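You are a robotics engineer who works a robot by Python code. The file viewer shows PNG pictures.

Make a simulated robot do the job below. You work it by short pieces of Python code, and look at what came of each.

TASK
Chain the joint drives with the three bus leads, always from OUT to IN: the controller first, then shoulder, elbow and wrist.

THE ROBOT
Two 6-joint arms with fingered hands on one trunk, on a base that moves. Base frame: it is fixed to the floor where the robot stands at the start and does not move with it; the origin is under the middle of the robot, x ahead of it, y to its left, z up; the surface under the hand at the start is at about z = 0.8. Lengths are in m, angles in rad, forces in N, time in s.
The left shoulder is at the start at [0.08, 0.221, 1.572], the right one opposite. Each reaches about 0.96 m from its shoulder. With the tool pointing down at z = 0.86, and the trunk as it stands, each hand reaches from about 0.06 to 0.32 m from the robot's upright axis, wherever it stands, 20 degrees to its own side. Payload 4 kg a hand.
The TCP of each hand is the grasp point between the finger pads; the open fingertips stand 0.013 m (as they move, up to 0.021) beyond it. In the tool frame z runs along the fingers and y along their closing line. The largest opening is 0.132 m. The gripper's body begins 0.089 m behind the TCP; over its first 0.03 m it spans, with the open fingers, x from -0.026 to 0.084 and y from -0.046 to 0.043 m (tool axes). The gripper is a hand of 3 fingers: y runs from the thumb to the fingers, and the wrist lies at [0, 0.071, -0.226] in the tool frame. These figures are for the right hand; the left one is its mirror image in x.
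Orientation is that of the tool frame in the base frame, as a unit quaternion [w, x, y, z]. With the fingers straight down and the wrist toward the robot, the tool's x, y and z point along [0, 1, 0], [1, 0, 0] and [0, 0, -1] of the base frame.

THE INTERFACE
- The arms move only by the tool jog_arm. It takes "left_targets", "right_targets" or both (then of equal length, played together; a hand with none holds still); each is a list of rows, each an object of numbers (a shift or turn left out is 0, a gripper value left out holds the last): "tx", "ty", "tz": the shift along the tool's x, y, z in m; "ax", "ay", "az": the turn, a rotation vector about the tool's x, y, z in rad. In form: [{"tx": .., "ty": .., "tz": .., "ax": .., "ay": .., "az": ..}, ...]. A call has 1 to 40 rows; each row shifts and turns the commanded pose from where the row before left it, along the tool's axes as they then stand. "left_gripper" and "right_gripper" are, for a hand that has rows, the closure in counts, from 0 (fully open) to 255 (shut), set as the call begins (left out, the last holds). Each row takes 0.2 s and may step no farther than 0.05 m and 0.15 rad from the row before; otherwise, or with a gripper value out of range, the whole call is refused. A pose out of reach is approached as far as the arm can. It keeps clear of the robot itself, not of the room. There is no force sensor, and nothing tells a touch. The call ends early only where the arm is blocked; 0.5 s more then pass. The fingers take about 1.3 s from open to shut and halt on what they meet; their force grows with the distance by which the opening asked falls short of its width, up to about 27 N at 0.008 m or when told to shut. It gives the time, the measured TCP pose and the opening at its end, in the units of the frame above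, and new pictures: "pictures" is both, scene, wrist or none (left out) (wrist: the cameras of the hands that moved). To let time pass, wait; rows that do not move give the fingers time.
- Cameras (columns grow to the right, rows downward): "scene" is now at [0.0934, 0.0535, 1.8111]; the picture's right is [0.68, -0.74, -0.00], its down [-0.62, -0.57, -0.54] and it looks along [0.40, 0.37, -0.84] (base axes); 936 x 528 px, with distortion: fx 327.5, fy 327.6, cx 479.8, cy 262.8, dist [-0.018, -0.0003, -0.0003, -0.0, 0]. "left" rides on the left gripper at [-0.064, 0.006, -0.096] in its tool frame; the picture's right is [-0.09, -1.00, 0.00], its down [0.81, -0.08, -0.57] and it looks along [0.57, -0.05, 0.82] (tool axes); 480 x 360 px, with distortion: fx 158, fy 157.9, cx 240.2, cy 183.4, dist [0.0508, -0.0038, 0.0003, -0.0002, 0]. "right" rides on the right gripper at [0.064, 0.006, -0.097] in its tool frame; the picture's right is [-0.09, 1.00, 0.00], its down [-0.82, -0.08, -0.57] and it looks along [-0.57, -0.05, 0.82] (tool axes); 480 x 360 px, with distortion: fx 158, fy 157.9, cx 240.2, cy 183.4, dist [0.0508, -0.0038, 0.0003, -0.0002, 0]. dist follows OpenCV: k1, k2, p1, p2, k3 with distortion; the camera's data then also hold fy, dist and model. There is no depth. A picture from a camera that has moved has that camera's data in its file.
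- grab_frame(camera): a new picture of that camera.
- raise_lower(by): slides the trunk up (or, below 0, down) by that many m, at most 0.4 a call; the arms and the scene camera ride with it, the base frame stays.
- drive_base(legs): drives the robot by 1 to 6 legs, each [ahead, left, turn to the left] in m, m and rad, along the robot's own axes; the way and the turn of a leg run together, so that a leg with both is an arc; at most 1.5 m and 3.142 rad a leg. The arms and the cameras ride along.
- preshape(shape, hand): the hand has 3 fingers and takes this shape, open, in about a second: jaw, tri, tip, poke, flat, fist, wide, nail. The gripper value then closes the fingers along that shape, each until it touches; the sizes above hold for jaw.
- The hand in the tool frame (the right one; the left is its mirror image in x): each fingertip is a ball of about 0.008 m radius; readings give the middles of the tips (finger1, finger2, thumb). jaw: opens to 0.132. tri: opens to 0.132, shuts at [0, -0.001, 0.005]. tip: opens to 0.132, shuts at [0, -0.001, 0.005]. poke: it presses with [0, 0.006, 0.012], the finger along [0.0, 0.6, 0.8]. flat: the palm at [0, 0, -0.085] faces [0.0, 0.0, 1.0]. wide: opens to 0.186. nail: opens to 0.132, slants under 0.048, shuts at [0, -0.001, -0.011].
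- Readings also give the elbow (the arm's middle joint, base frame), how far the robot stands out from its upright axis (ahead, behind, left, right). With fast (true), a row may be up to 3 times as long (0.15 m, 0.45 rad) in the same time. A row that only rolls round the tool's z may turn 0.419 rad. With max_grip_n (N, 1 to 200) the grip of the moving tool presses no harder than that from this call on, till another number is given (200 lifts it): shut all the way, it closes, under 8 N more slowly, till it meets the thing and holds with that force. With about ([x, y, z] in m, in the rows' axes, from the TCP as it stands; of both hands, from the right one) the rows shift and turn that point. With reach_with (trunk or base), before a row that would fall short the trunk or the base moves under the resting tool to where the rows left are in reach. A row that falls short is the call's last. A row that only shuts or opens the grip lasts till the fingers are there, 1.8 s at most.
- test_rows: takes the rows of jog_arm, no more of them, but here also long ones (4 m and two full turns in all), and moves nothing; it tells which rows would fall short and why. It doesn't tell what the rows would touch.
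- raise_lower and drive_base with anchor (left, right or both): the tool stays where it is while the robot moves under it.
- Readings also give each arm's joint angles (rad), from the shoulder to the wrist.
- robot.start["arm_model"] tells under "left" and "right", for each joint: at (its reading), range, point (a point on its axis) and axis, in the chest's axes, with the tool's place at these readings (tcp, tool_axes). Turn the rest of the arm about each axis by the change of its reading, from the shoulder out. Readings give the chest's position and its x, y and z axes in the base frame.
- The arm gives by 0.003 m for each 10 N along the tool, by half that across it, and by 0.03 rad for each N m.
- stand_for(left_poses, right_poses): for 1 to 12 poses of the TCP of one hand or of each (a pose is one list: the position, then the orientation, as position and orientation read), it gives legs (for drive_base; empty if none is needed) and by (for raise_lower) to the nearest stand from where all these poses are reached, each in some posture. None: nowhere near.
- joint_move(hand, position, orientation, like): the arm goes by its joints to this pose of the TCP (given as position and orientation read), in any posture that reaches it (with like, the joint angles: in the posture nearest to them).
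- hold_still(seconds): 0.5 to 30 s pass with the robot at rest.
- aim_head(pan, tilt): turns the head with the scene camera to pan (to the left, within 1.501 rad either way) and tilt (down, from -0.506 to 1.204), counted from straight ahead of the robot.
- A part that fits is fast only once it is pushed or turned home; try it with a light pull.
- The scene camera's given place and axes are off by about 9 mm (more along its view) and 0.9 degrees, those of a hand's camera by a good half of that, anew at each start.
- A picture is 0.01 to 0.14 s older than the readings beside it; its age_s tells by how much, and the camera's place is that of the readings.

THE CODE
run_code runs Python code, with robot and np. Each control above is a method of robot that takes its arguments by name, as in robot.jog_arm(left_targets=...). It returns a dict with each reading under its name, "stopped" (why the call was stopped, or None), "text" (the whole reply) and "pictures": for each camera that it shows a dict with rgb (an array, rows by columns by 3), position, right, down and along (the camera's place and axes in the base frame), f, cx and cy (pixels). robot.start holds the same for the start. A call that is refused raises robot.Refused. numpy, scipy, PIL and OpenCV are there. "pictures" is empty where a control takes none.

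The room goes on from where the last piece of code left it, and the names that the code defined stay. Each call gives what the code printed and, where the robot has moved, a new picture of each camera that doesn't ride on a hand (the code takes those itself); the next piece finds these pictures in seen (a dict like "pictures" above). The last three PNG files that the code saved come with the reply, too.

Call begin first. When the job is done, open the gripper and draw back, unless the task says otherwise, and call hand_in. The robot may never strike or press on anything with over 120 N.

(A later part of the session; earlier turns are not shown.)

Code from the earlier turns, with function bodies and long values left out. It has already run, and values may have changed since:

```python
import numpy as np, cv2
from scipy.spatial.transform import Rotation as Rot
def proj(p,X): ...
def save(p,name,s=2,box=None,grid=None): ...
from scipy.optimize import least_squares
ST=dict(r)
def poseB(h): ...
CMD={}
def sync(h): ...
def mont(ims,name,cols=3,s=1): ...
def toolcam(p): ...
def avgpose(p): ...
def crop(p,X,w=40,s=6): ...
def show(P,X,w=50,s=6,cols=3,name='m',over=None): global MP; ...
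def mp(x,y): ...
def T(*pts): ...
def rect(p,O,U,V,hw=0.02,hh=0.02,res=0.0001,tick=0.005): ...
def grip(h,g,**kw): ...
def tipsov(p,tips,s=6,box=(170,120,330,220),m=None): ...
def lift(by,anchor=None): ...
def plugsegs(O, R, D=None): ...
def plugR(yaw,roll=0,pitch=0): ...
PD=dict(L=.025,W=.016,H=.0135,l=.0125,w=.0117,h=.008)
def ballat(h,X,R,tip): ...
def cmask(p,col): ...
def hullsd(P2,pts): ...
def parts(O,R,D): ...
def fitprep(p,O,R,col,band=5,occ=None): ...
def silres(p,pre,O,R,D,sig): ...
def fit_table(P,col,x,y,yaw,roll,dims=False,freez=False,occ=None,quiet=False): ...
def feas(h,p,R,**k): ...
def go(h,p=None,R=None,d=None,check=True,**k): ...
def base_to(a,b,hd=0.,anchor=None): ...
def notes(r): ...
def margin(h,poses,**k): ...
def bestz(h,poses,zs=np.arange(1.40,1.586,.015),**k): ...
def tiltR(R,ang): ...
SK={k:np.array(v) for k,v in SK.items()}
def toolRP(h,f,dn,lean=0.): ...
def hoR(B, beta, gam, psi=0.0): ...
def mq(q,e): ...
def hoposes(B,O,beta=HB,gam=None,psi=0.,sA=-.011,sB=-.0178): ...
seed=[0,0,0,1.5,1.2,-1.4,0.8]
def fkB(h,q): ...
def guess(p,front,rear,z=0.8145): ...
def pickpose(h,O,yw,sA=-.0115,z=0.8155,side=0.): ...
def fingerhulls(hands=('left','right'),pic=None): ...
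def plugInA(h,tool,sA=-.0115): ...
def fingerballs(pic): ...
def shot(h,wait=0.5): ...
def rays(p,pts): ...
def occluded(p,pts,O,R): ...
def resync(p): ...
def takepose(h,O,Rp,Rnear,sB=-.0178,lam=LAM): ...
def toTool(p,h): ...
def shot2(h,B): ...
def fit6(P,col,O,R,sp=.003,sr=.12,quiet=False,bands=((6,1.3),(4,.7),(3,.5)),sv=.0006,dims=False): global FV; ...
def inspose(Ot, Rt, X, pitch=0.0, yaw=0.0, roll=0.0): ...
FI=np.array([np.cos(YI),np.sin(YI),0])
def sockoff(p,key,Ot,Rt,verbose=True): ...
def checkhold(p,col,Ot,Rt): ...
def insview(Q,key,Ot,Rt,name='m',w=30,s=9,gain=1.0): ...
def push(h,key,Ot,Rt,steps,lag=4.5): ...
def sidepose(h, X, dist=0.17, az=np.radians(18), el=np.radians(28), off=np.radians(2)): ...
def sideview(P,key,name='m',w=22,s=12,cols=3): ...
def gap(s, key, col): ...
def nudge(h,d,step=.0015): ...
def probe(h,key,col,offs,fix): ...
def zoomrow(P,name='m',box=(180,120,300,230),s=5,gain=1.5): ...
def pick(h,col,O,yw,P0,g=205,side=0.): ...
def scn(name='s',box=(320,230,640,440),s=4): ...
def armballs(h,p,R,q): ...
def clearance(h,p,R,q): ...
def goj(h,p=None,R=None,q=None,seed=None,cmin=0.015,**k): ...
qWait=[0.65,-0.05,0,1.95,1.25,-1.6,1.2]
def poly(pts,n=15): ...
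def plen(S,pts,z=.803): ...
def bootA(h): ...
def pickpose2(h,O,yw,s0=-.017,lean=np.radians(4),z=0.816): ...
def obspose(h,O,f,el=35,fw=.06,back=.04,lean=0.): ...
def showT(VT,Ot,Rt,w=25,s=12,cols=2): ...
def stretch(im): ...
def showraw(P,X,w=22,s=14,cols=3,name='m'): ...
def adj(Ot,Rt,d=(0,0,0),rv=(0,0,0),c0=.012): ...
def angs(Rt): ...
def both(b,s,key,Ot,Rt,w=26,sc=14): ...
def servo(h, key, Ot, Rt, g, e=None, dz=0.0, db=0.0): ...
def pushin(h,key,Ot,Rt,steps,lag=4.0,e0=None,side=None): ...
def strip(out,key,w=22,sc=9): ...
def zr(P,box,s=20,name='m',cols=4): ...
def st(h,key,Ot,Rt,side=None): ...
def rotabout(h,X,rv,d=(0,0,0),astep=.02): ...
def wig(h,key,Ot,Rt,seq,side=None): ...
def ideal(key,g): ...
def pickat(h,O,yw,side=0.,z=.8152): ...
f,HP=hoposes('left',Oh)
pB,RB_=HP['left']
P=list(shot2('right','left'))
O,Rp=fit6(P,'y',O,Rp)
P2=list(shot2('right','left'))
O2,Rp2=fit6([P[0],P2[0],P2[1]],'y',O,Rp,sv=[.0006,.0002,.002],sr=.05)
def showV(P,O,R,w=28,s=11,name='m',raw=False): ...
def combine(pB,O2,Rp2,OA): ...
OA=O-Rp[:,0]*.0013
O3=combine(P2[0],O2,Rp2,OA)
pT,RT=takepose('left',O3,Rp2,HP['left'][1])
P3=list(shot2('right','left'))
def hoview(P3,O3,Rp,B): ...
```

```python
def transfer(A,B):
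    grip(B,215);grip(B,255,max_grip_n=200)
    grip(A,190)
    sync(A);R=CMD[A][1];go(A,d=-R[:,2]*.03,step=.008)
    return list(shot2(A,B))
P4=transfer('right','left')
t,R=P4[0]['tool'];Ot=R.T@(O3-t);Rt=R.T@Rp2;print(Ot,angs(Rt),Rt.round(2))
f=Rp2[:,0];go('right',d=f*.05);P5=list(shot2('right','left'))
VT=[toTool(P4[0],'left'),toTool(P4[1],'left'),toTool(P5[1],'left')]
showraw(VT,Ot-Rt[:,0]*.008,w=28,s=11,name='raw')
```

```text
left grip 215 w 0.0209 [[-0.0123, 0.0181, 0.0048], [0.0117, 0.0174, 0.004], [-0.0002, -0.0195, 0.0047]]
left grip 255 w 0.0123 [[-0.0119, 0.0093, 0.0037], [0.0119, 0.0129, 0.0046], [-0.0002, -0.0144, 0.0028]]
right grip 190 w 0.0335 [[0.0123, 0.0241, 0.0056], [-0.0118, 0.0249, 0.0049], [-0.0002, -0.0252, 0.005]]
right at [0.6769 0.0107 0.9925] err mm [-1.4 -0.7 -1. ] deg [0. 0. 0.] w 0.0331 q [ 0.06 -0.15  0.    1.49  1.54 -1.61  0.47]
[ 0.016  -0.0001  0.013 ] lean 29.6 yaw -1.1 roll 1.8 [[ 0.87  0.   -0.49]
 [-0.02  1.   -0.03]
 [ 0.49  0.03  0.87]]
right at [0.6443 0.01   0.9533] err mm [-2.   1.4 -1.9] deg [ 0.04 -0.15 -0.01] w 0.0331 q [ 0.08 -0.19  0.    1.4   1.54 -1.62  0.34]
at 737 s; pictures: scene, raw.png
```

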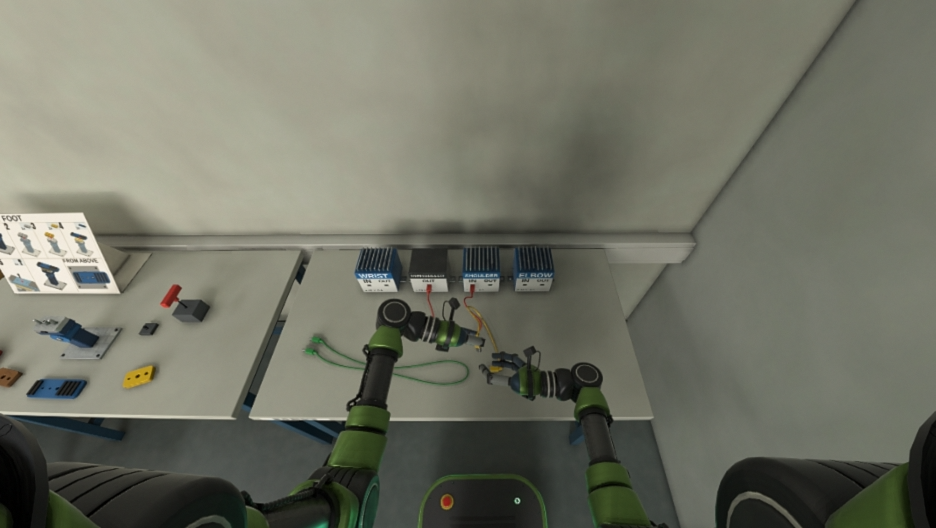

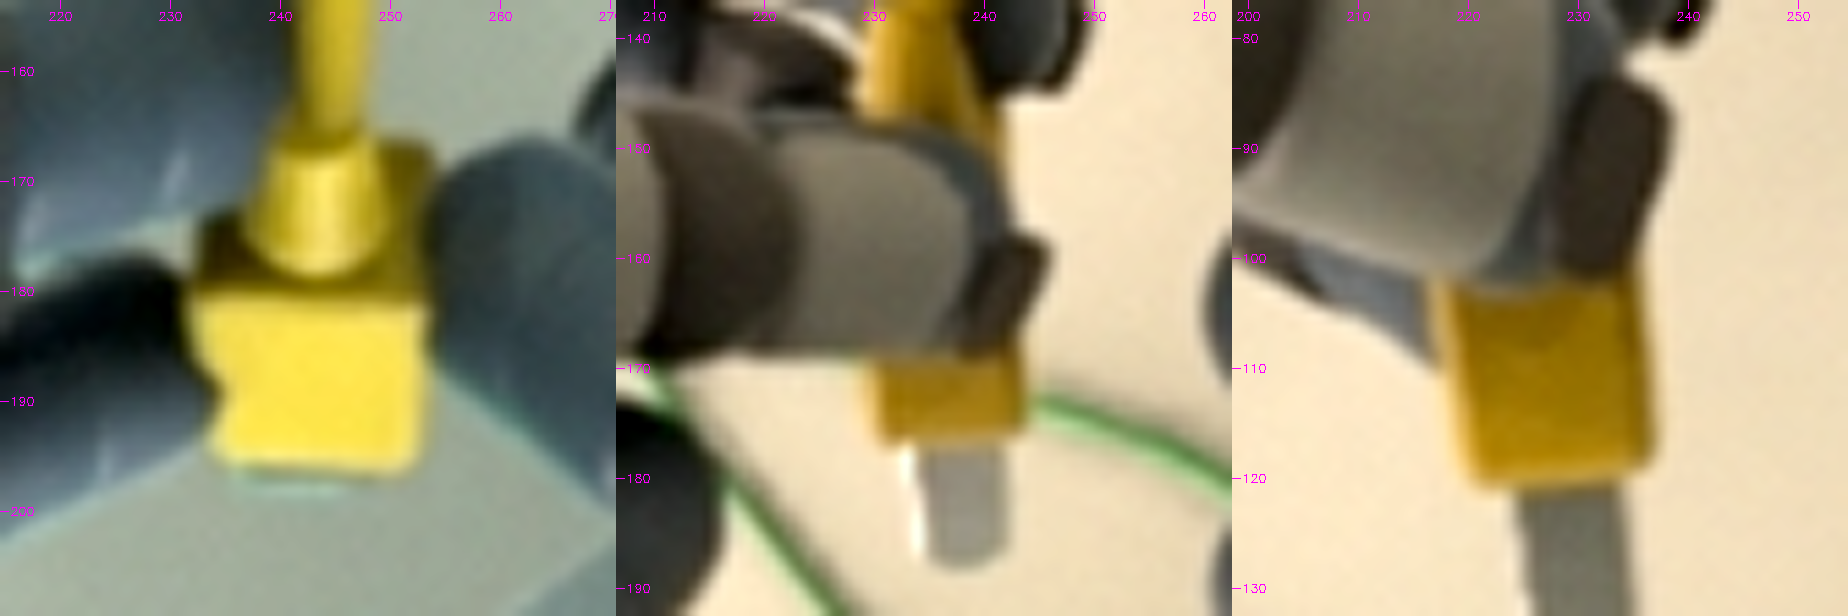

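```python
from scipy.ndimage import map_coordinates
def hitbox(o,D,O,R,lo,hi):
    ol=R.T@(o-O);dl=D@R;dl=np.where(np.abs(dl)<1e-9,1e-9,dl);t0=(lo-ol)/dl;t1=(hi-ol)/dl
    tn=np.minimum(t0,t1).max(1);tf=np.maximum(t0,t1).min(1);return np.where(tf>tn,tn,np.inf)
def boxes(D): return [(np.array([-D['L'],-D['W']/2,-D['H']/2]),np.array([0,D['W']/2,D['H']/2]),.001),(np.array([0,-D['w']/2,-D['h']/2]),np.array([D['l'],D['w']/2,D['h']/2]),.001)]
def silpts(p,O,R,D,n=7):
    o=p['position'];ol=R.T@(o-O);S=[]
    for bi,(lo,hi,rr) in enumerate(boxes(D)):
        for ax in range(3):
            i,j=[k for k in range(3) if k!=ax]
            for si in(-1,1):
                for sj in(-1,1):
                    ci=hi[i] if si>0 else lo[i];cj=hi[j] if sj>0 else lo[j]
                    if ((ol[i]-ci)*si>0)==((ol[j]-cj)*sj>0): continue
                    if bi==1 and ax!=0 and si<0: continue
                    for u in np.linspace(.14,.86,n+3*(ax==0 and bi==0)): S.append((bi,ax,i,si,j,sj,u))
    return S
def silpos(p,O,R,D,S):
    B=boxes(D);X=[];T_=[];N=[];rs=[]
    for bi,ax,i,si,j,sj,u in S:
        lo,hi,rr=B[bi];x=np.zeros(3);x[ax]=lo[ax]+(hi[ax]-lo[ax])*u;x[i]=(hi[i]-rr) if si>0 else (lo[i]+rr);x[j]=(hi[j]-rr) if sj>0 else (lo[j]+rr)
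        n=np.zeros(3);n[i]=si;n[j]=sj;X.append(O+R@x);T_.append(R[:,ax]);N.append(R@n);rs.append(rr)
    X,T_,N=np.array(X),np.array(T_),np.array(N);d=X-p['position'];m=np.cross(d,T_);m/=np.linalg.norm(m,axis=1)[:,None];m*=np.sign((m*N).sum(1))[:,None]
    X=X+m*np.array(rs)[:,None];q=proj(p,X);t=proj(p,X+T_*1e-4)-q;t/=np.linalg.norm(t,axis=1)[:,None];nn=np.c_[t[:,1],-t[:,0]];nn*=np.sign((nn*(proj(p,X+m*1e-4)-q)).sum(1))[:,None]
    return X,q,nn,m
def edgemeas(p,O,R,D,rng=3.):
    S=silpts(p,O,R,D);X,q,nn,m=silpos(p,O,R,D,S);o=p['position'];keep=np.ones(len(S),bool);bi=np.array([s[0] for s in S]);B=boxes(D)
    boot=(np.array([-D['L']-.014,-.0056,-.0056]),np.array([-D['L'],.0056,.0056]))
    for off in(-.0012,.0015):
        Y=X+m*off;d=Y-o;L=np.linalg.norm(d,axis=1);d/=L[:,None]
        keep&=~((bi==1)&np.isfinite(hitbox(o,d,O,R,*B[0][:2])))
        keep&=~((bi==0)&(hitbox(o,d,O,R,*B[1][:2])<L))
        keep&=~np.isfinite(hitbox(o,d,O,R,*boot))
        bl=p['balls'];c=bl[:,:3]-o;tt=d@c.T;dd=(c**2).sum(1)[None]-tt**2
        keep&=~((dd<(bl[:,3]+.0006)[None]**2)&(tt<L[:,None]+.006)).any(1)
    im=p['rgb'].astype(float);ts=np.arange(-rng-2,rng+2.01,.25);out=[]
    for k in np.where(keep)[0]:
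        tg=np.array([-nn[k,1],nn[k,0]]);pr=0
        for a in(-.7,0,.7):
            pp=q[k]+a*tg+ts[:,None]*nn[k];pr=pr+np.stack([map_coordinates(im[...,c],[pp[:,1],pp[:,0]],order=1) for c in range(3)],1)/3
        if bi[k]==0: pr=(pr-pr.mean(1,keepdims=True)*.8)
        g=np.linalg.norm(pr[6:]-pr[:-6],axis=1);tc=ts[3:-3];g2=g*np.exp(-(tc/(rng*1.2))**2/2)*(np.abs(tc)<=rng);i=int(np.argmax(g2))
        if g[i]<5: continue
        sl=slice(max(0,i-6),i+7);w=np.clip(g[sl]-.6*g[i],0,None);t0=(w*tc[sl]).sum()/w.sum()
        out.append((S[k],q[k]+t0*nn[k],min(1.,g[i]/14)))
    return out
def fitE(P,O,R,sp=.003,sr=.12,sv=.0006,dims=False,quiet=False,its=(3,2.2,1.6,1.6)):
    global FV,EM
    n=len(P);O0,R0=O.copy(),R.copy();x=np.zeros(12+4*n);sc=np.array([.001]*3+[.03]*3+[.001]*6+[.001,.001,.001,.3]*n)
    pr=np.r_[np.broadcast_to(sp,3),np.broadcast_to(sr,3),[.001 if dims else 1e-5]*6,np.ravel([[s,s,s,.2] for s in np.broadcast_to(sv,n)])]
    def un(x):
        d=x*sc;Rn=R0@Rot.from_rotvec(d[3:6]).as_matrix();c=O0-R0[:,0]*.012+R0@d[:3];return c+Rn[:,0]*.012,Rn,d[12:].reshape(n,4),dict(PD,**{k:PD[k]+d[6+i] for i,k in enumerate('LWHlwh')})
    for rng in its:
        O,R,V,D=un(x);EM=[edgemeas(p,O+v[:3],R,D,rng) for p,v in zip(P,V)]
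        def f(x):
            O,R,V,D=un(x);r=[]
            for p,M,v in zip(P,EM,V):
                if not M: continue
                _,q,nn,_=silpos(p,O+v[:3],R,D,[m[0] for m in M]);e=(((np.array([m[1] for m in M])-q)*nn).sum(1)-v[3])*np.array([m[2] for m in M])/.5
                r.append(np.sign(e)*np.sqrt(np.log1p(e**2)))
            return np.concatenate(r+[x*sc/pr])
        s=least_squares(f,x,max_nfev=12);x=s.x
    O,R,V,D=un(x);FV=V;sd=np.sqrt(np.diag(np.linalg.inv(s.jac.T@s.jac)))*sc
    if not quiet: print('fitE d',((x*sc)[:3]*1000).round(1),'rot',np.degrees((x*sc)[3:6]).round(1),'sd',(sd[:3]*1000).round(1),np.degrees(sd[3:6]).round(1),'views',(V*[1000,1000,1000,1]).round(1).tolist(),'n',[len(m) for m in EM],'rms %.2f'%np.sqrt(np.mean(s.fun**2)),[round(float(D[k])*1000,1) for k in'LWHlwh'] if dims else '')
    return O,R
def showE(P,O,R,w=28,s=11,name='m',c0=.008):
    Q=[dict(p,position=p['position']-v[:3]) for p,v in zip(P,FV)];ims=[]
    for p,M in zip(Q,EM):
        u,v=np.round(proj(p,O-R[:,0]*c0)[0]).astype(int);u=int(np.clip(u,w,480-w));v=int(np.clip(v,w,360-w));rgb=p['rgb'].copy();rgb[v-w:v+w,u-w:u+w]=stretch(rgb[v-w:v+w,u-w:u+w])
        im,(u0,v0,_)=crop(dict(p,rgb=rgb),O-R[:,0]*c0,w,s)
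        for seg in plugsegs(O,R):
            q=(proj(p,np.array(seg))-[u0,v0]+.5)*s-.5;cv2.polylines(im,[np.round(q*16).astype(np.int32)],False,(0,160,255),1,cv2.LINE_AA,4)
        for m in M: cv2.circle(im,tuple(np.round((m[1]-[u0,v0]+.5)*s-.5).astype(int)),2,(255,0,255),-1)
        ims.append(im)
    mont(ims,name,cols=min(3,len(ims)))
O_,R_=fit6(VT,'y',Ot,Rt,sv=[.0001,.0015,.0015]);print(O_,angs(R_))
O1,R1=fitE(VT,O_,R_,sv=[.0001,.0015,.0015]);print(O1,angs(R1))
showE(VT,O1,R1)
O2,R2=fitE(VT,O1,R1,sv=[.0001,.0015,.0015],dims=True);print(O2,angs(R2))
```

```text
fit6 d(f,w,t) mm [3.  0.9 0.1] rot deg [-2.3  2.1 -5.2] sd [0.8 0.2 0.4] [0.8 0.3 0.8] views [[0.0, -0.0, -0.0, -0.2], [-0.5, 2.8, 0.5, -1.5], [-0.2, 3.5, -0.1, -1.1]] rms 0.166 
[ 0.0187 -0.0007  0.0141] lean 27.3 yaw -6.9 roll 2.2
fitE d [-0.2 -0.5 -0.4] rot [ 2.9 -0.2  0.5] sd [0.9 0.2 0.5] [1.  0.5 0.9] views [[0.0, -0.0, -0.0, -0.0], [-1.4, 0.4, 0.7, -0.3], [-0.5, 0.6, 0.2, -0.2]] n [24, 46, 51] rms 0.67 
[ 0.0186 -0.0011  0.0136] lean 27.5 yaw -6.4 roll 4.5
fitE d [-0.4 -0.2 -0.3] rot [ 1.2 -1.5 -0.6] sd [0.9 0.2 0.5] [1.1 0.5 1.1] views [[0.0, -0.0, -0.0, 0.0], [-1.4, 0.3, 0.7, 0.0], [-0.3, 0.4, 0.6, -0.1]] n [23, 44, 51] rms 0.50 [24.4, 15.2, 12.9, 12.4, 12.9, 6.5]
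[ 0.0182 -0.0014  0.0134] lean 28.9 yaw -7.2 roll 5.9
at 737 s; pictures: m.png
```

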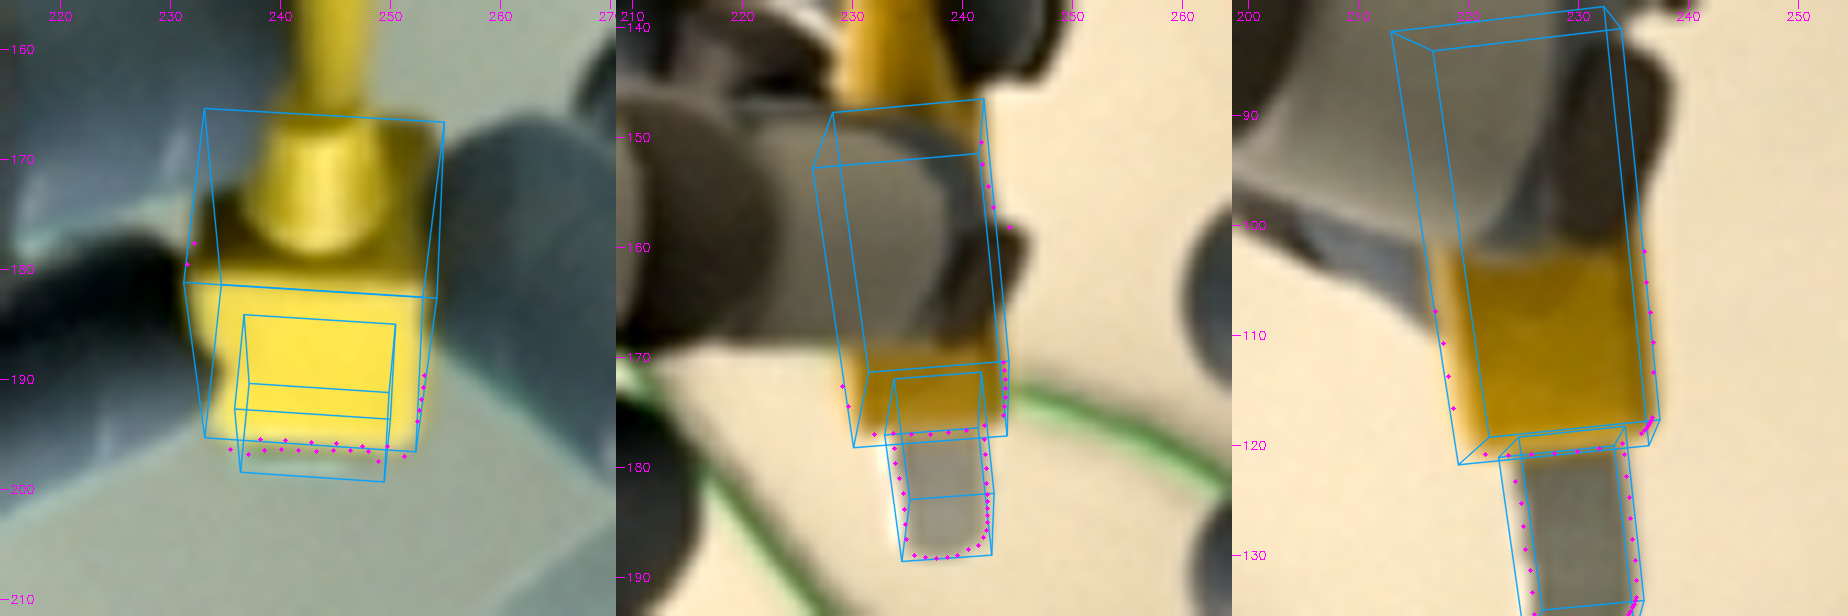

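```python
Ot,Rt=adj(O1,R1,(0,0,0),(-1.0,0,0.8));print(Ot,angs(Rt))
R=CMD['right'][1];go('right',d=-R[:,2]*.04)
goj('right',q=qWait)
def holdpose(h,Ot,Rt,X,yaw,pitch=0.):
    Rw=Rot.from_euler('ZYX',[yaw,-pitch,0]).as_matrix()@np.diag([1,-1,-1.]);R=Rw@Rt.T;return np.array(X)-R@Ot,R
q=ST['left_joint angles'];W=[]
for X,yw,pt in[([.72,.03,.95],150,-20),([.75,.03,.93],100,0),([.78,.02,.91],50,0),([.82,.0,.89],0,0)]:
    ps=holdpose('left',Ot,Rt,X,np.radians(yw),np.radians(pt));ok,q=feas('left',*ps,q0=q);print(ok,q.round(2));W.append(ps)
```

```text
[ 0.0186 -0.0009  0.0137] lean 27.5 yaw -5.5 roll 3.3
right at [ 0.625  -0.0204  0.9714] err mm [-0.9  0.8 -0.9] deg [-0.    0.1   0.05] w 0.0331 q [ 0.2  -0.25  0.    1.51  1.5  -1.74  0.38]
 clearance (arm,boxes,top,wall) [0.039 0.228 0.144 0.398] start [0.041 0.31  0.139 0.519]
right at [ 0.7407 -0.298   1.1143] err [-1.2  3.5  0.4] [ 0.06 -0.46  0.25] w 0.0331 q [ 0.66 -0.07  0.    1.97  1.26 -1.61  1.19]
True [-0.38  0.46  0.    1.1   0.63 -1.79  1.49]
False [-0.57  0.89  0.    0.21  0.11 -1.84  0.82]
False [-0.7   0.83  0.    0.21 -0.42 -1.73  0.19]
False [-0.68  0.83  0.    0.03 -0.9  -1.22 -0.28]
at 742 s; pictures: scene
```

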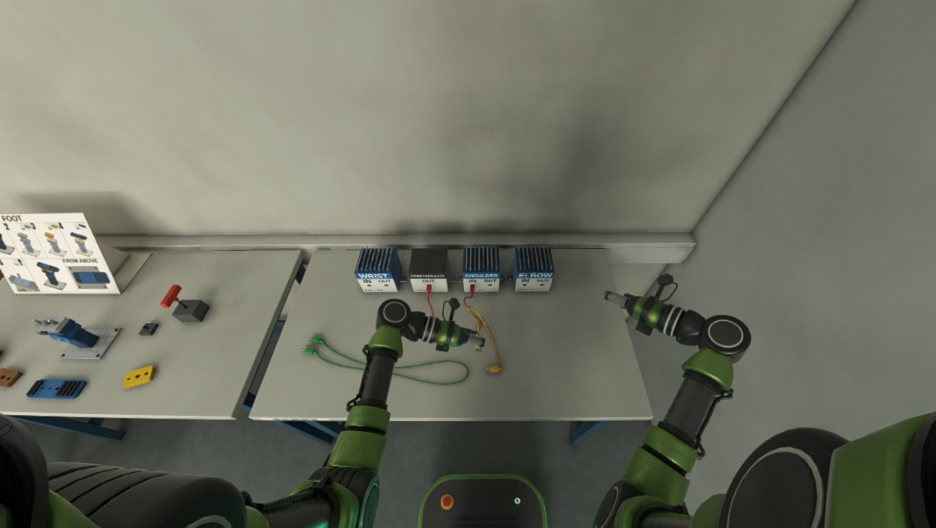

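```python
for base in[(.28,-.08,0),(.31,-.08,0)]:
  for cz in(1.548,1.5,1.46):
    q=ST['left_joint angles'];print(base,cz,end=': ')
    for ps in [poseB('left')]+W+[inspose(Ot,Rt,SK['sOUT']+FI*.008)]:
        ok,q=feas('left',*ps,q0=q,base=base,cz=cz);print(int(ok),q[[3,5]].round(2),end=' ')
    print()
```

```text
(0.28, -0.08, 0) 1.548: 1 [ 1.67 -1.96] 0 [ 1.5 -2. ] 0 [ 0.48 -2.01] 0 [ 1.18 -2.01] 1 [ 1.41 -1.44] 0 [ 0.21 -0.98] 
(0.28, -0.08, 0) 1.5: 0 [ 1.81 -2.01] 0 [ 1.62 -2.01] 0 [ 0.03 -1.91] 0 [ 0.03 -1.78] 0 [ 0.03 -1.33] 0 [ 0.03 -1.01] 
(0.28, -0.08, 0) 1.46: 0 [ 1.93 -2.01] 0 [ 1.71 -2.01] 0 [ 0.03 -1.99] 0 [ 0.03 -1.86] 0 [ 0.03 -1.42] 0 [ 0.03 -1.08] 
(0.31, -0.08, 0) 1.548: 1 [ 1.74 -1.99] 0 [ 1.6  -2.01] 0 [ 0.5  -2.01] 0 [ 1.27 -2.01] 1 [ 1.49 -1.47] 1 [ 0.65 -1.12] 
(0.31, -0.08, 0) 1.5: 0 [ 1.89 -2.01] 0 [ 1.72 -2.01] 0 [ 0.03 -1.92] 0 [ 0.03 -1.8 ] 0 [ 0.03 -1.38] 0 [ 0.03 -1.05] 
(0.31, -0.08, 0) 1.46: 0 [ 2.01 -2.01] 0 [ 1.82 -2.01] 0 [ 0.03 -2.  ] 0 [ 0.03 -1.89] 0 [ 0.03 -1.48] 0 [ 0.03 -1.12]
at 742 s; pictures: none, as the robot has not moved
```

```python
sdi=[0,.2,0,1.2,-.8,-1.3,-1]
ps=holdpose('left',Ot,Rt,[.79,.03,.93],0)
ok,q1=feas('left',*ps,q0=sdi);print(ok,q1.round(2))
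q0=np.array(ST['left_joint angles']);print(q0.round(2))
def plugpath(h,q0,q1,Ot,Rt,n=8):
    for u in np.linspace(0,1,n+1):
        p,R=fkB(h,q0+(q1-q0)*u);Rw=R@Rt;f=Rw[:,0];print((p+R@Ot).round(3),'yaw %.0f pitch %.0f'%(np.degrees(np.arctan2(f[1],f[0])),np.degrees(np.arcsin(f[2]))),'t',Rw[:,2].round(2))
plugpath('left',q0,q1,Ot,Rt);goj('left',q=q1,dry=True)
```

```text
True [-0.66  0.23  0.    1.29 -0.8  -1.58 -0.79]
[-0.07  0.02  0.    1.55  1.25 -1.64  1.05]
[0.682 0.039 0.971] yaw -173 pitch -46 t [ 0.58 -0.67 -0.47]
[0.701 0.048 0.935] yaw 160 pitch -58 t [ 0.58 -0.66 -0.48]
[0.721 0.055 0.912] yaw 119 pitch -60 t [ 0.53 -0.68 -0.5 ]
[0.74  0.058 0.9  ] yaw 85 pitch -51 t [ 0.45 -0.71 -0.55]
[0.757 0.057 0.896] yaw 63 pitch -37 t [ 0.33 -0.7  -0.63]
[0.77  0.051 0.898] yaw 46 pitch -23 t [ 0.2  -0.64 -0.74]
[0.779 0.043 0.903] yaw 31 pitch -12 t [ 0.08 -0.5  -0.86]
[0.785 0.036 0.914] yaw 15 pitch -4 t [ 0.01 -0.28 -0.96]
[0.79 0.03 0.93] yaw 0 pitch 0 t [-0.  0. -1.]
 clearance (arm,boxes,top,wall) [0.164 0.163 0.094 0.371] start [0.287 0.234 0.173 0.407]
path [[0.699, 0.043, 0.987], [0.713, 0.045, 0.953], [0.727, 0.047, 0.93], [0.74, 0.046, 0.916], [0.749, 0.042, 0.909], [0.756, 0.038, 0.908], [0.76, 0.034, 0.911], [0.764, 0.032, 0.922]] q [-0.66  0.23  0.    1.29 -0.8  -1.58 -0.79]
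at 742 s; pictures: none, as the robot has not moved
```

```python
goj('left',q=q1,dq=.06)
b=shot('left');save(b,'l',s=2)
base_to(.31,-.08,0,anchor='left')
S=scn(box=(300,220,640,440),s=3.5)
```

```text
clearance (arm,boxes,top,wall) [0.164 0.163 0.094 0.371] start [0.287 0.234 0.173 0.407]
left at [0.7678 0.0306 0.9346] err [ 0.6 -0.6  1.1] [ 0.06 -0.41 -0.04] w 0.0126 q [-0.67  0.21  0.    1.32 -0.81 -1.59 -0.79]
base [ 0.3061 -0.0788  0.0047]
Traceback (most recent call last):
  File "code136", line 4, in <module>
    S=scn(box=(300,220,640,440),s=3.5)
  File "code69", line 3, in scn
    S=grabB('scene');save(S,name,s=s,box=box,grid=20);return S
                     ~~~~^^^^^^^^^^^^^^^^^^^^^^^^^^^^
  File "code2", line 30, in save
    for x in range((x0//grid+1)*grid,x0+im.shape[1]//s,grid):
             ~~~~~^^^^^^^^^^^^^^^^^^^^^^^^^^^^^^^^^^^^^^^^^^
TypeError: 'float' object cannot be interpreted as an integer
at 755 s; pictures: scene, l.png
```

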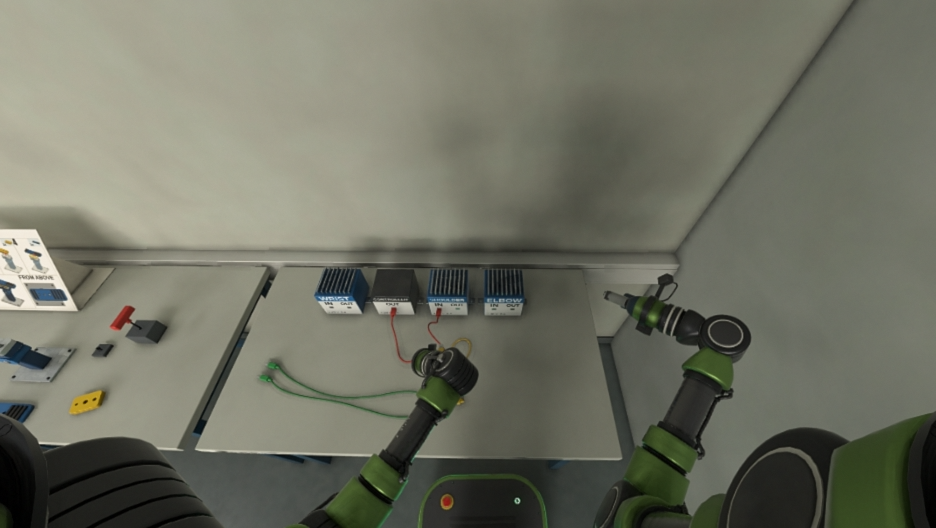

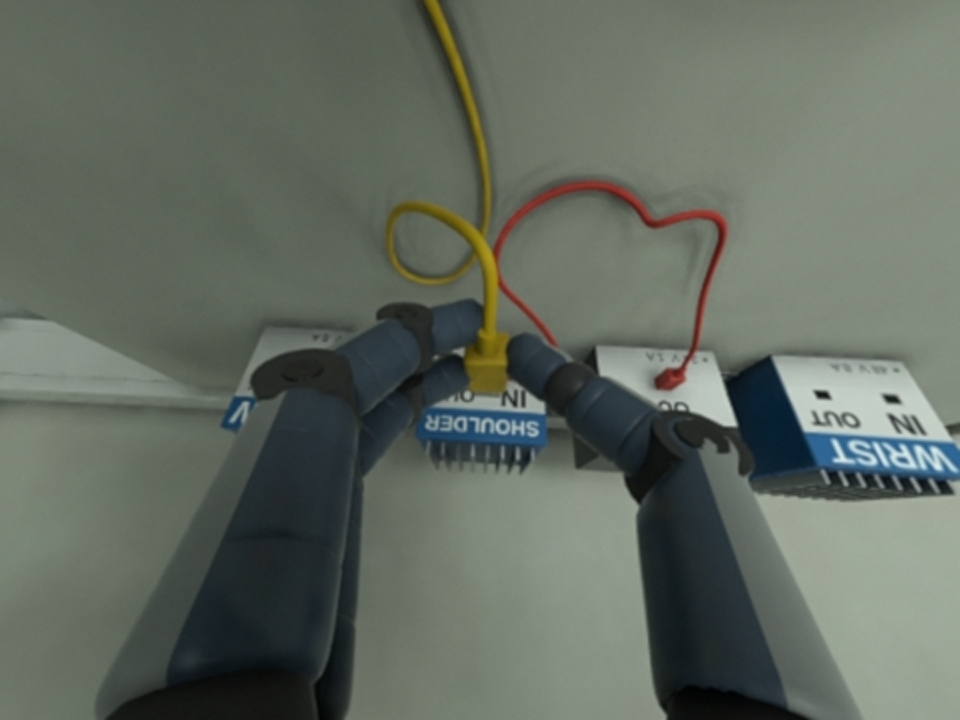

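```python
sync('left')
go('left',*holdpose('left',Ot,Rt,[.85,0.0,.90],0))
print(bestz('left',[inspose(Ot,Rt,SK['sOUT']-FI*.06),inspose(Ot,Rt,SK['sOUT']+FI*.008)],seed=sdi))
lift(1.455-ST['chest position'][2],anchor='left')
go('left',*inspose(Ot,Rt,SK['sOUT']-FI*.055))
b=shot('left');sockoff(b,'sOUT',Ot,Rt);save(b,'l',s=2)
S=scn(box=(300,240,640,480),s=3)
```

```text
left at [0.8259 0.0009 0.9031] err mm [-1.2 -0.2 -0.3] deg [ 0.01 -0.26 -0.19] w 0.0126 q [-0.55  0.02  0.    1.47 -0.82 -1.46 -0.84]
(np.float64(1.4), np.float64(0.42072314462115595))
chest z 1.4572 left [0.8266 0.     0.9045] right [ 0.8374 -0.4109  1.0223]
left at [ 0.8863 -0.0005  0.8465] err mm [-0.7  0.1 -1.4] deg [0.25 0.28 0.34] w 0.0126 q [-0.48  0.15  0.    1.4  -0.8  -1.46 -0.96]
sOUT seen at [ 0.9648 -0.0041  0.8448] area 1.22 tip->socket (f,b,z) mm [42.4 -2.1  2.6]
at 760 s; pictures: scene, l.png, s.png
```

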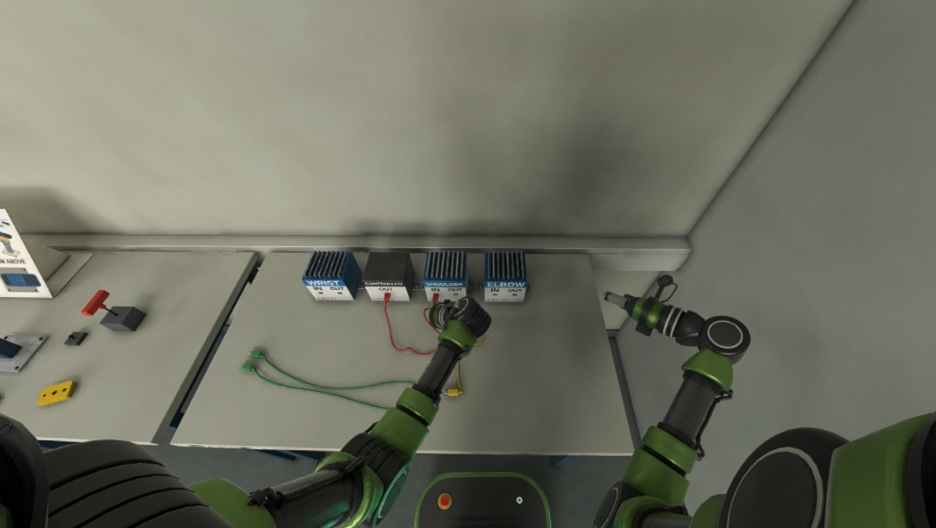

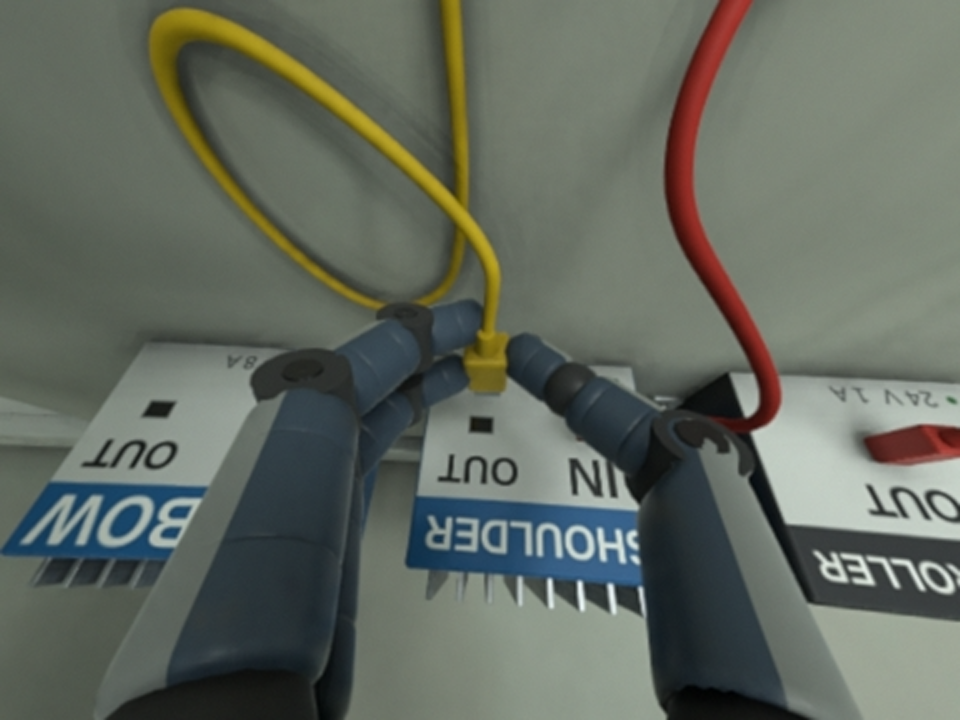

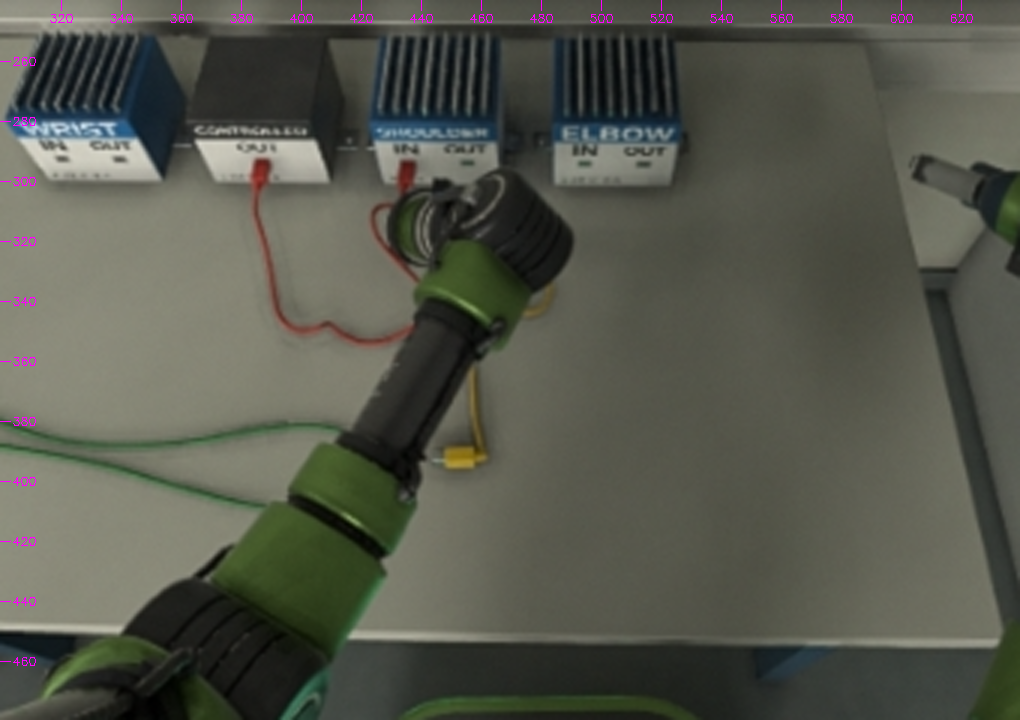

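```python
grip('right',230)
servo('left','sOUT',Ot,Rt,.035)
ps=sidepose('right',SK['sOUT'],dist=.23,az=np.radians(15),el=np.radians(26));ok,q=feas('right',*ps,q0=seed);print(ok,q.round(2),clearance('right',*ps,q).round(3))
goj('right',ps[0]+[-.01,-.06,.05],ps[1],seed=seed)
servo('left','sOUT',Ot,Rt,.024)
print(clearance('right',*ps,q).round(3))
go('right',*ps)
b,s=shot2('right','left');e,ar=sockoff(b,'sOUT',Ot,Rt);both(b,s,'sOUT',Ot,Rt);save(s,'r',s=2)
```

```text
right grip 230 w 0.0129 [[0.0125, 0.0124, 0.0038], [-0.0116, 0.0116, 0.0043], [0.0009, -0.0131, 0.0027]]
sOUT seen at [ 0.9648 -0.0041  0.8448] area 1.22 tip->socket (f,b,z) mm [42.6 -2.1  2.6]
True [ 0.06  0.22  0.    0.97  1.86 -1.51  1.05] [0.017 0.023 0.07  0.231]
 clearance (arm,boxes,top,wall) [0.052 0.063 0.12  0.241] start [0.241 0.214 0.203 0.307]
right at [ 0.8617 -0.1601  0.9525] err [ 0.6  0.4 -1.6] [-0.06 -0.16 -0.28] w 0.0127 q [ 0.21  0.13  0.    1.25  1.81 -1.6   1.26]
sOUT seen at [ 0.9648 -0.0052  0.8439] area 1.37 tip->socket (f,b,z) mm [21.9  0.1 -1.7]
[0.02  0.023 0.07  0.231]
right at [ 0.8724 -0.0997  0.904 ] err mm [ 1.3  0.8 -0.1] deg [ 0.01 -0.24 -0.18] w 0.0127 q [ 0.06  0.2   0.    1.    1.86 -1.51  1.05]
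sOUT seen at [ 0.9648 -0.0041  0.8461] area 1.02 tip->socket (f,b,z) mm [11.3 -0.4  1.1]
at 769 s; pictures: scene, raw.png, m.png, r.png
```

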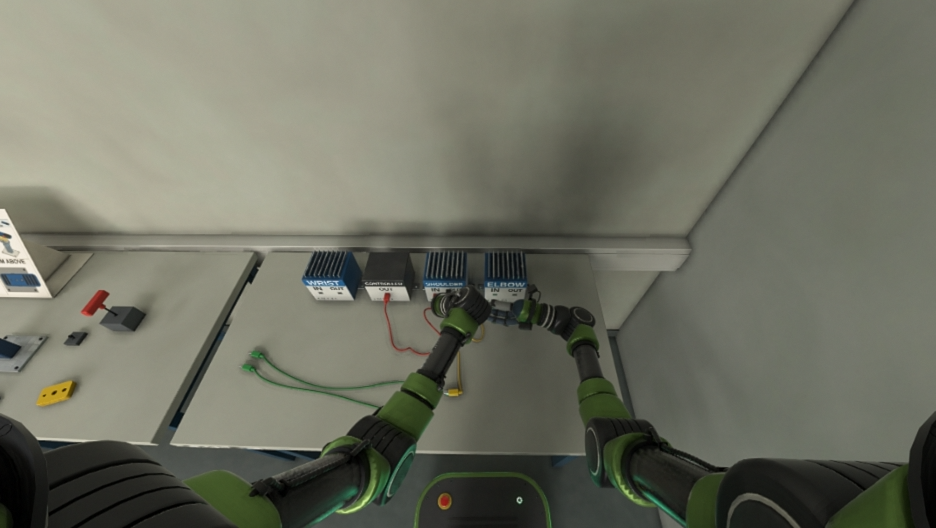

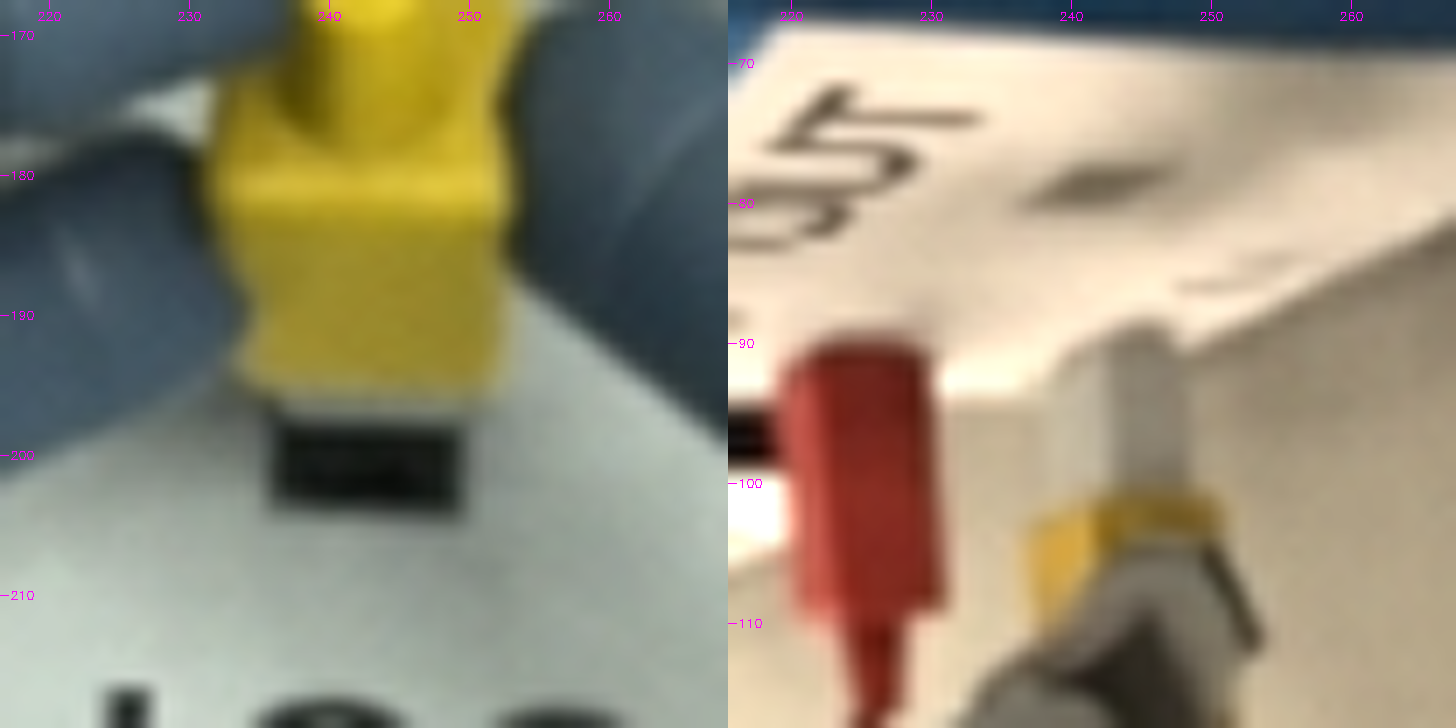

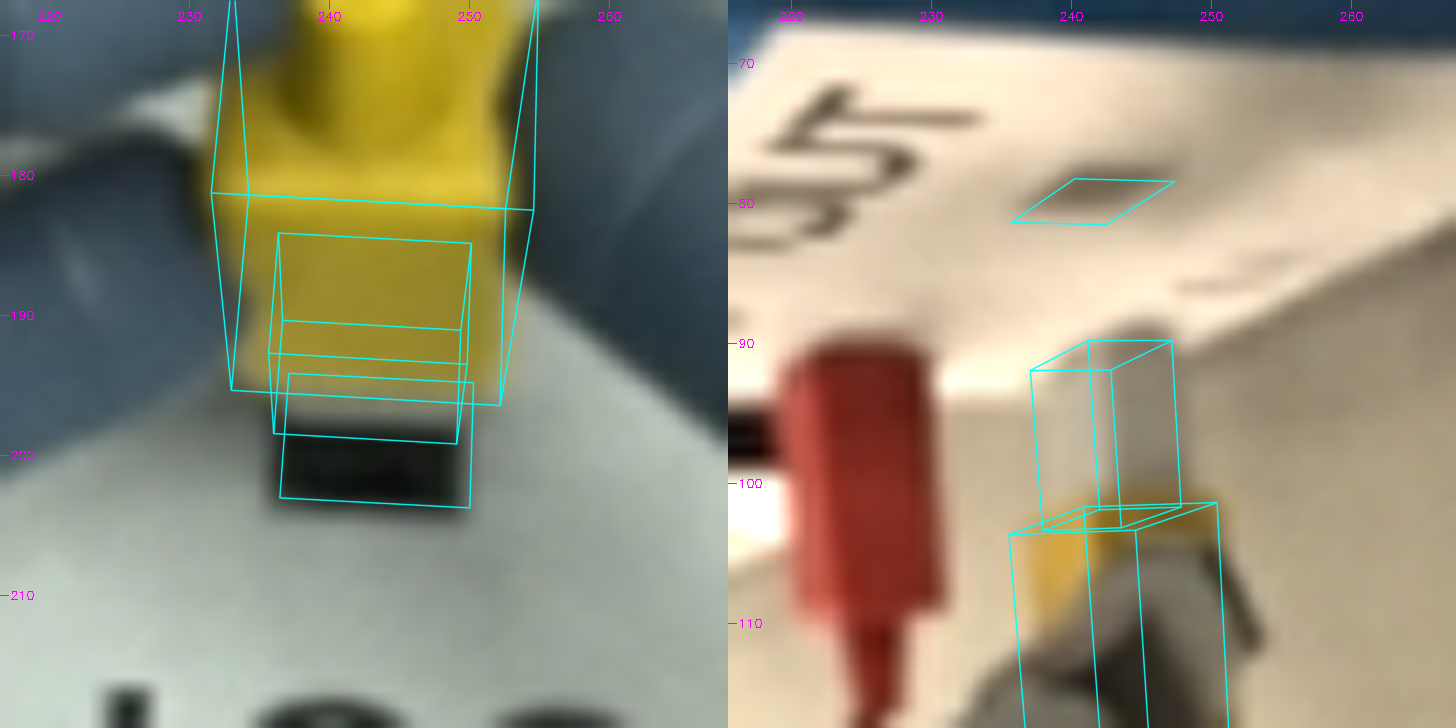

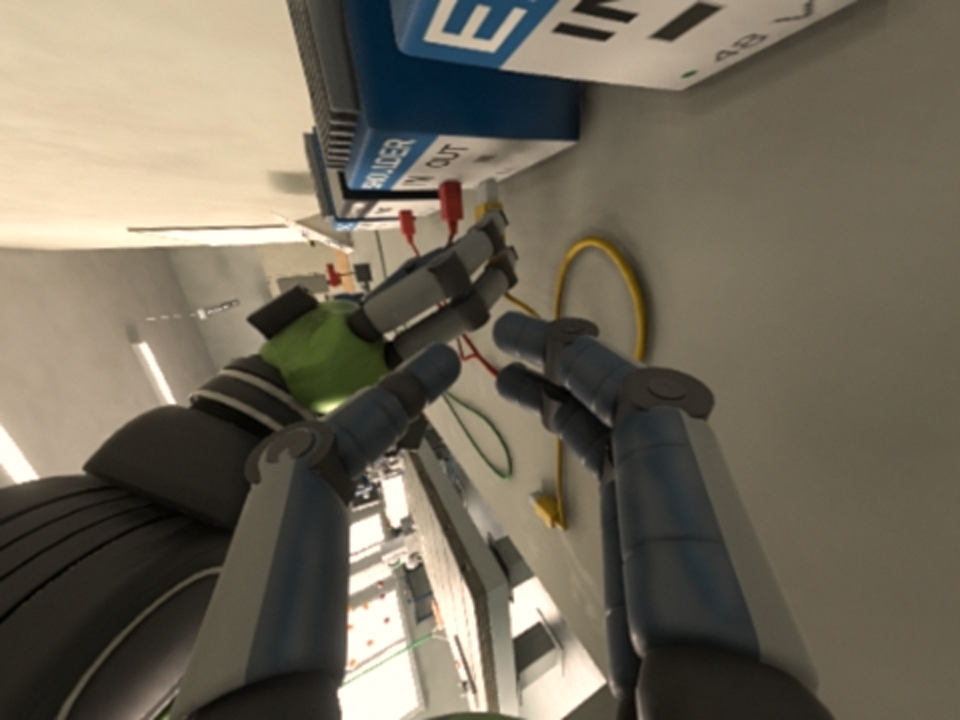

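```python
nudge('left',FI*.008+[0,0,.0003],step=.003)
o2=[st('left','sOUT',Ot,Rt,s)]
nudge('left',FI*.0015);o2.append(st('left','sOUT',Ot,Rt,s))
zr([o[0] for o in o2],(228,184,258,210),s=16,name='l',cols=2)
zr([o[1] for o in o2],(228,72,258,100),s=16,name='r',cols=2)
```

```text
front at (f,b,z) [-15.8  -0.6   0.7] lag [ 0.7  1.3 -0.4] tips y [  9.6  13.6 -13.4]
front at (f,b,z) [-15.1  -1.    0.7] lag [-0.1  0.9 -0.4] tips y [  9.6  13.6 -13.4]
at 772 s; pictures: scene, l.png, r.png
```

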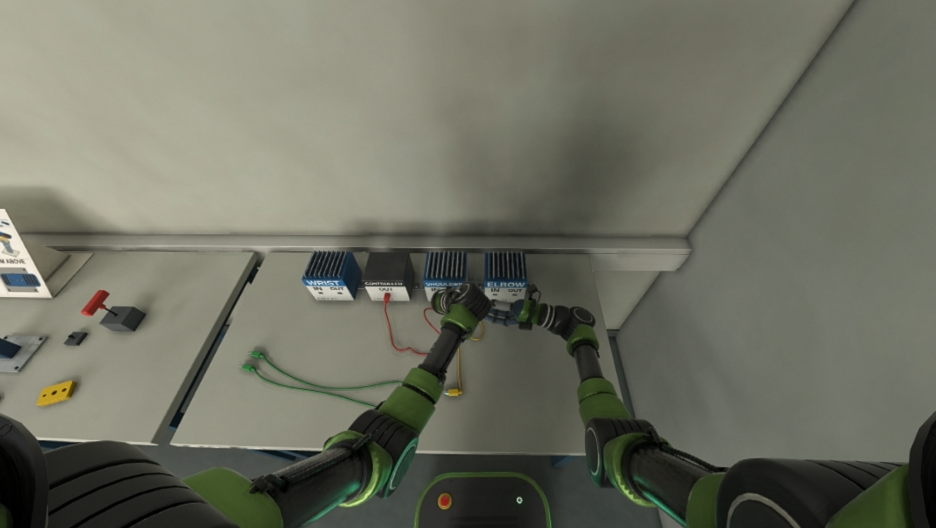

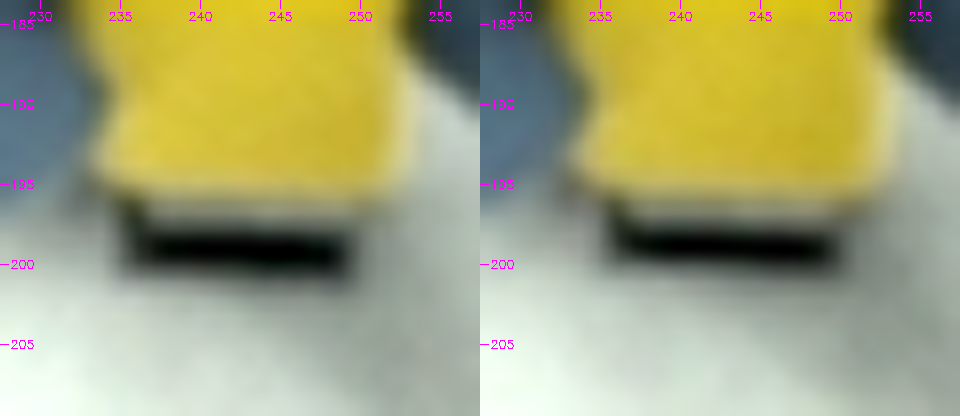

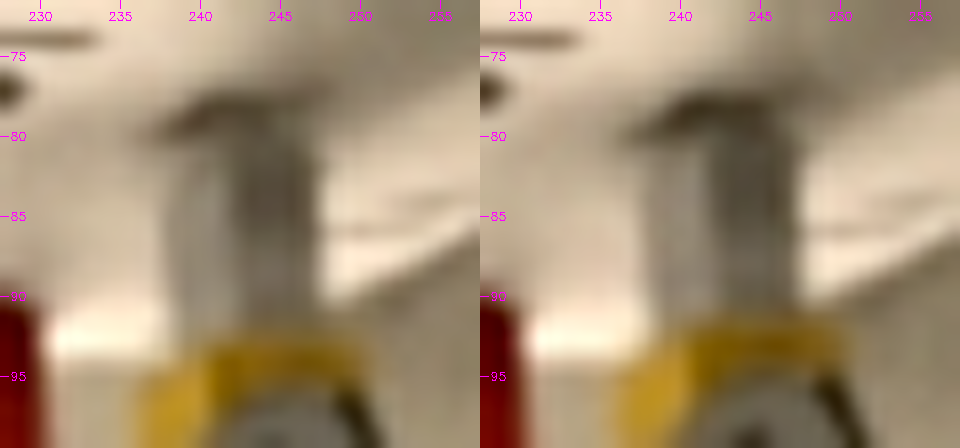

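```python
nudge('left',np.array([0,-.0003,0.0001]))
e0=np.array([.0002,.001,-.0004])
out,_=pushin('left','sOUT',Ot,Rt,[3,2.5,2.5,2,2,2,2],side=s,lag=4.0,e0=e0)
zr([o[0] for o in out],(226,170,260,210),s=7,name='l',cols=7)
zr([o[1] for o in out],(226,70,260,110),s=7,name='r',cols=7)
```

```text
cmd gap 11.8 meas gap 11.3 lag [ 0.5 -0.5 -1.6] deg [0.1 0.2 0. ] tips y [  9.6  13.6 -13.4]
cmd gap 9.3 meas gap 11.0 lag [-1.7 -0.5 -0.6] deg [0.1 0.2 0. ] tips y [  8.6  13.6 -11.5]
cmd gap 6.8 meas gap 6.9 lag [-0.1 -0.3 -1.1] deg [0.1 0.2 0. ] tips y [  8.6  13.6 -11.5]
cmd gap 4.8 meas gap 6.4 lag [-1.6 -0.8 -0.2] deg [ 0.1  0.2 -0.1] tips y [  8.6  13.6 -11.5]
cmd gap 2.8 meas gap 5.7 lag [-2.8  0.7  0.1] deg [ 0.1  0.3 -0.1] tips y [  8.6  13.6 -11.5]
cmd gap 0.8 meas gap 5.0 lag [-4.1 -0.3 -0.2] deg [0.1 0.3 0.1] tips y [  9.   13.6 -11.5]
at 780 s; pictures: scene, l.png, r.png
```

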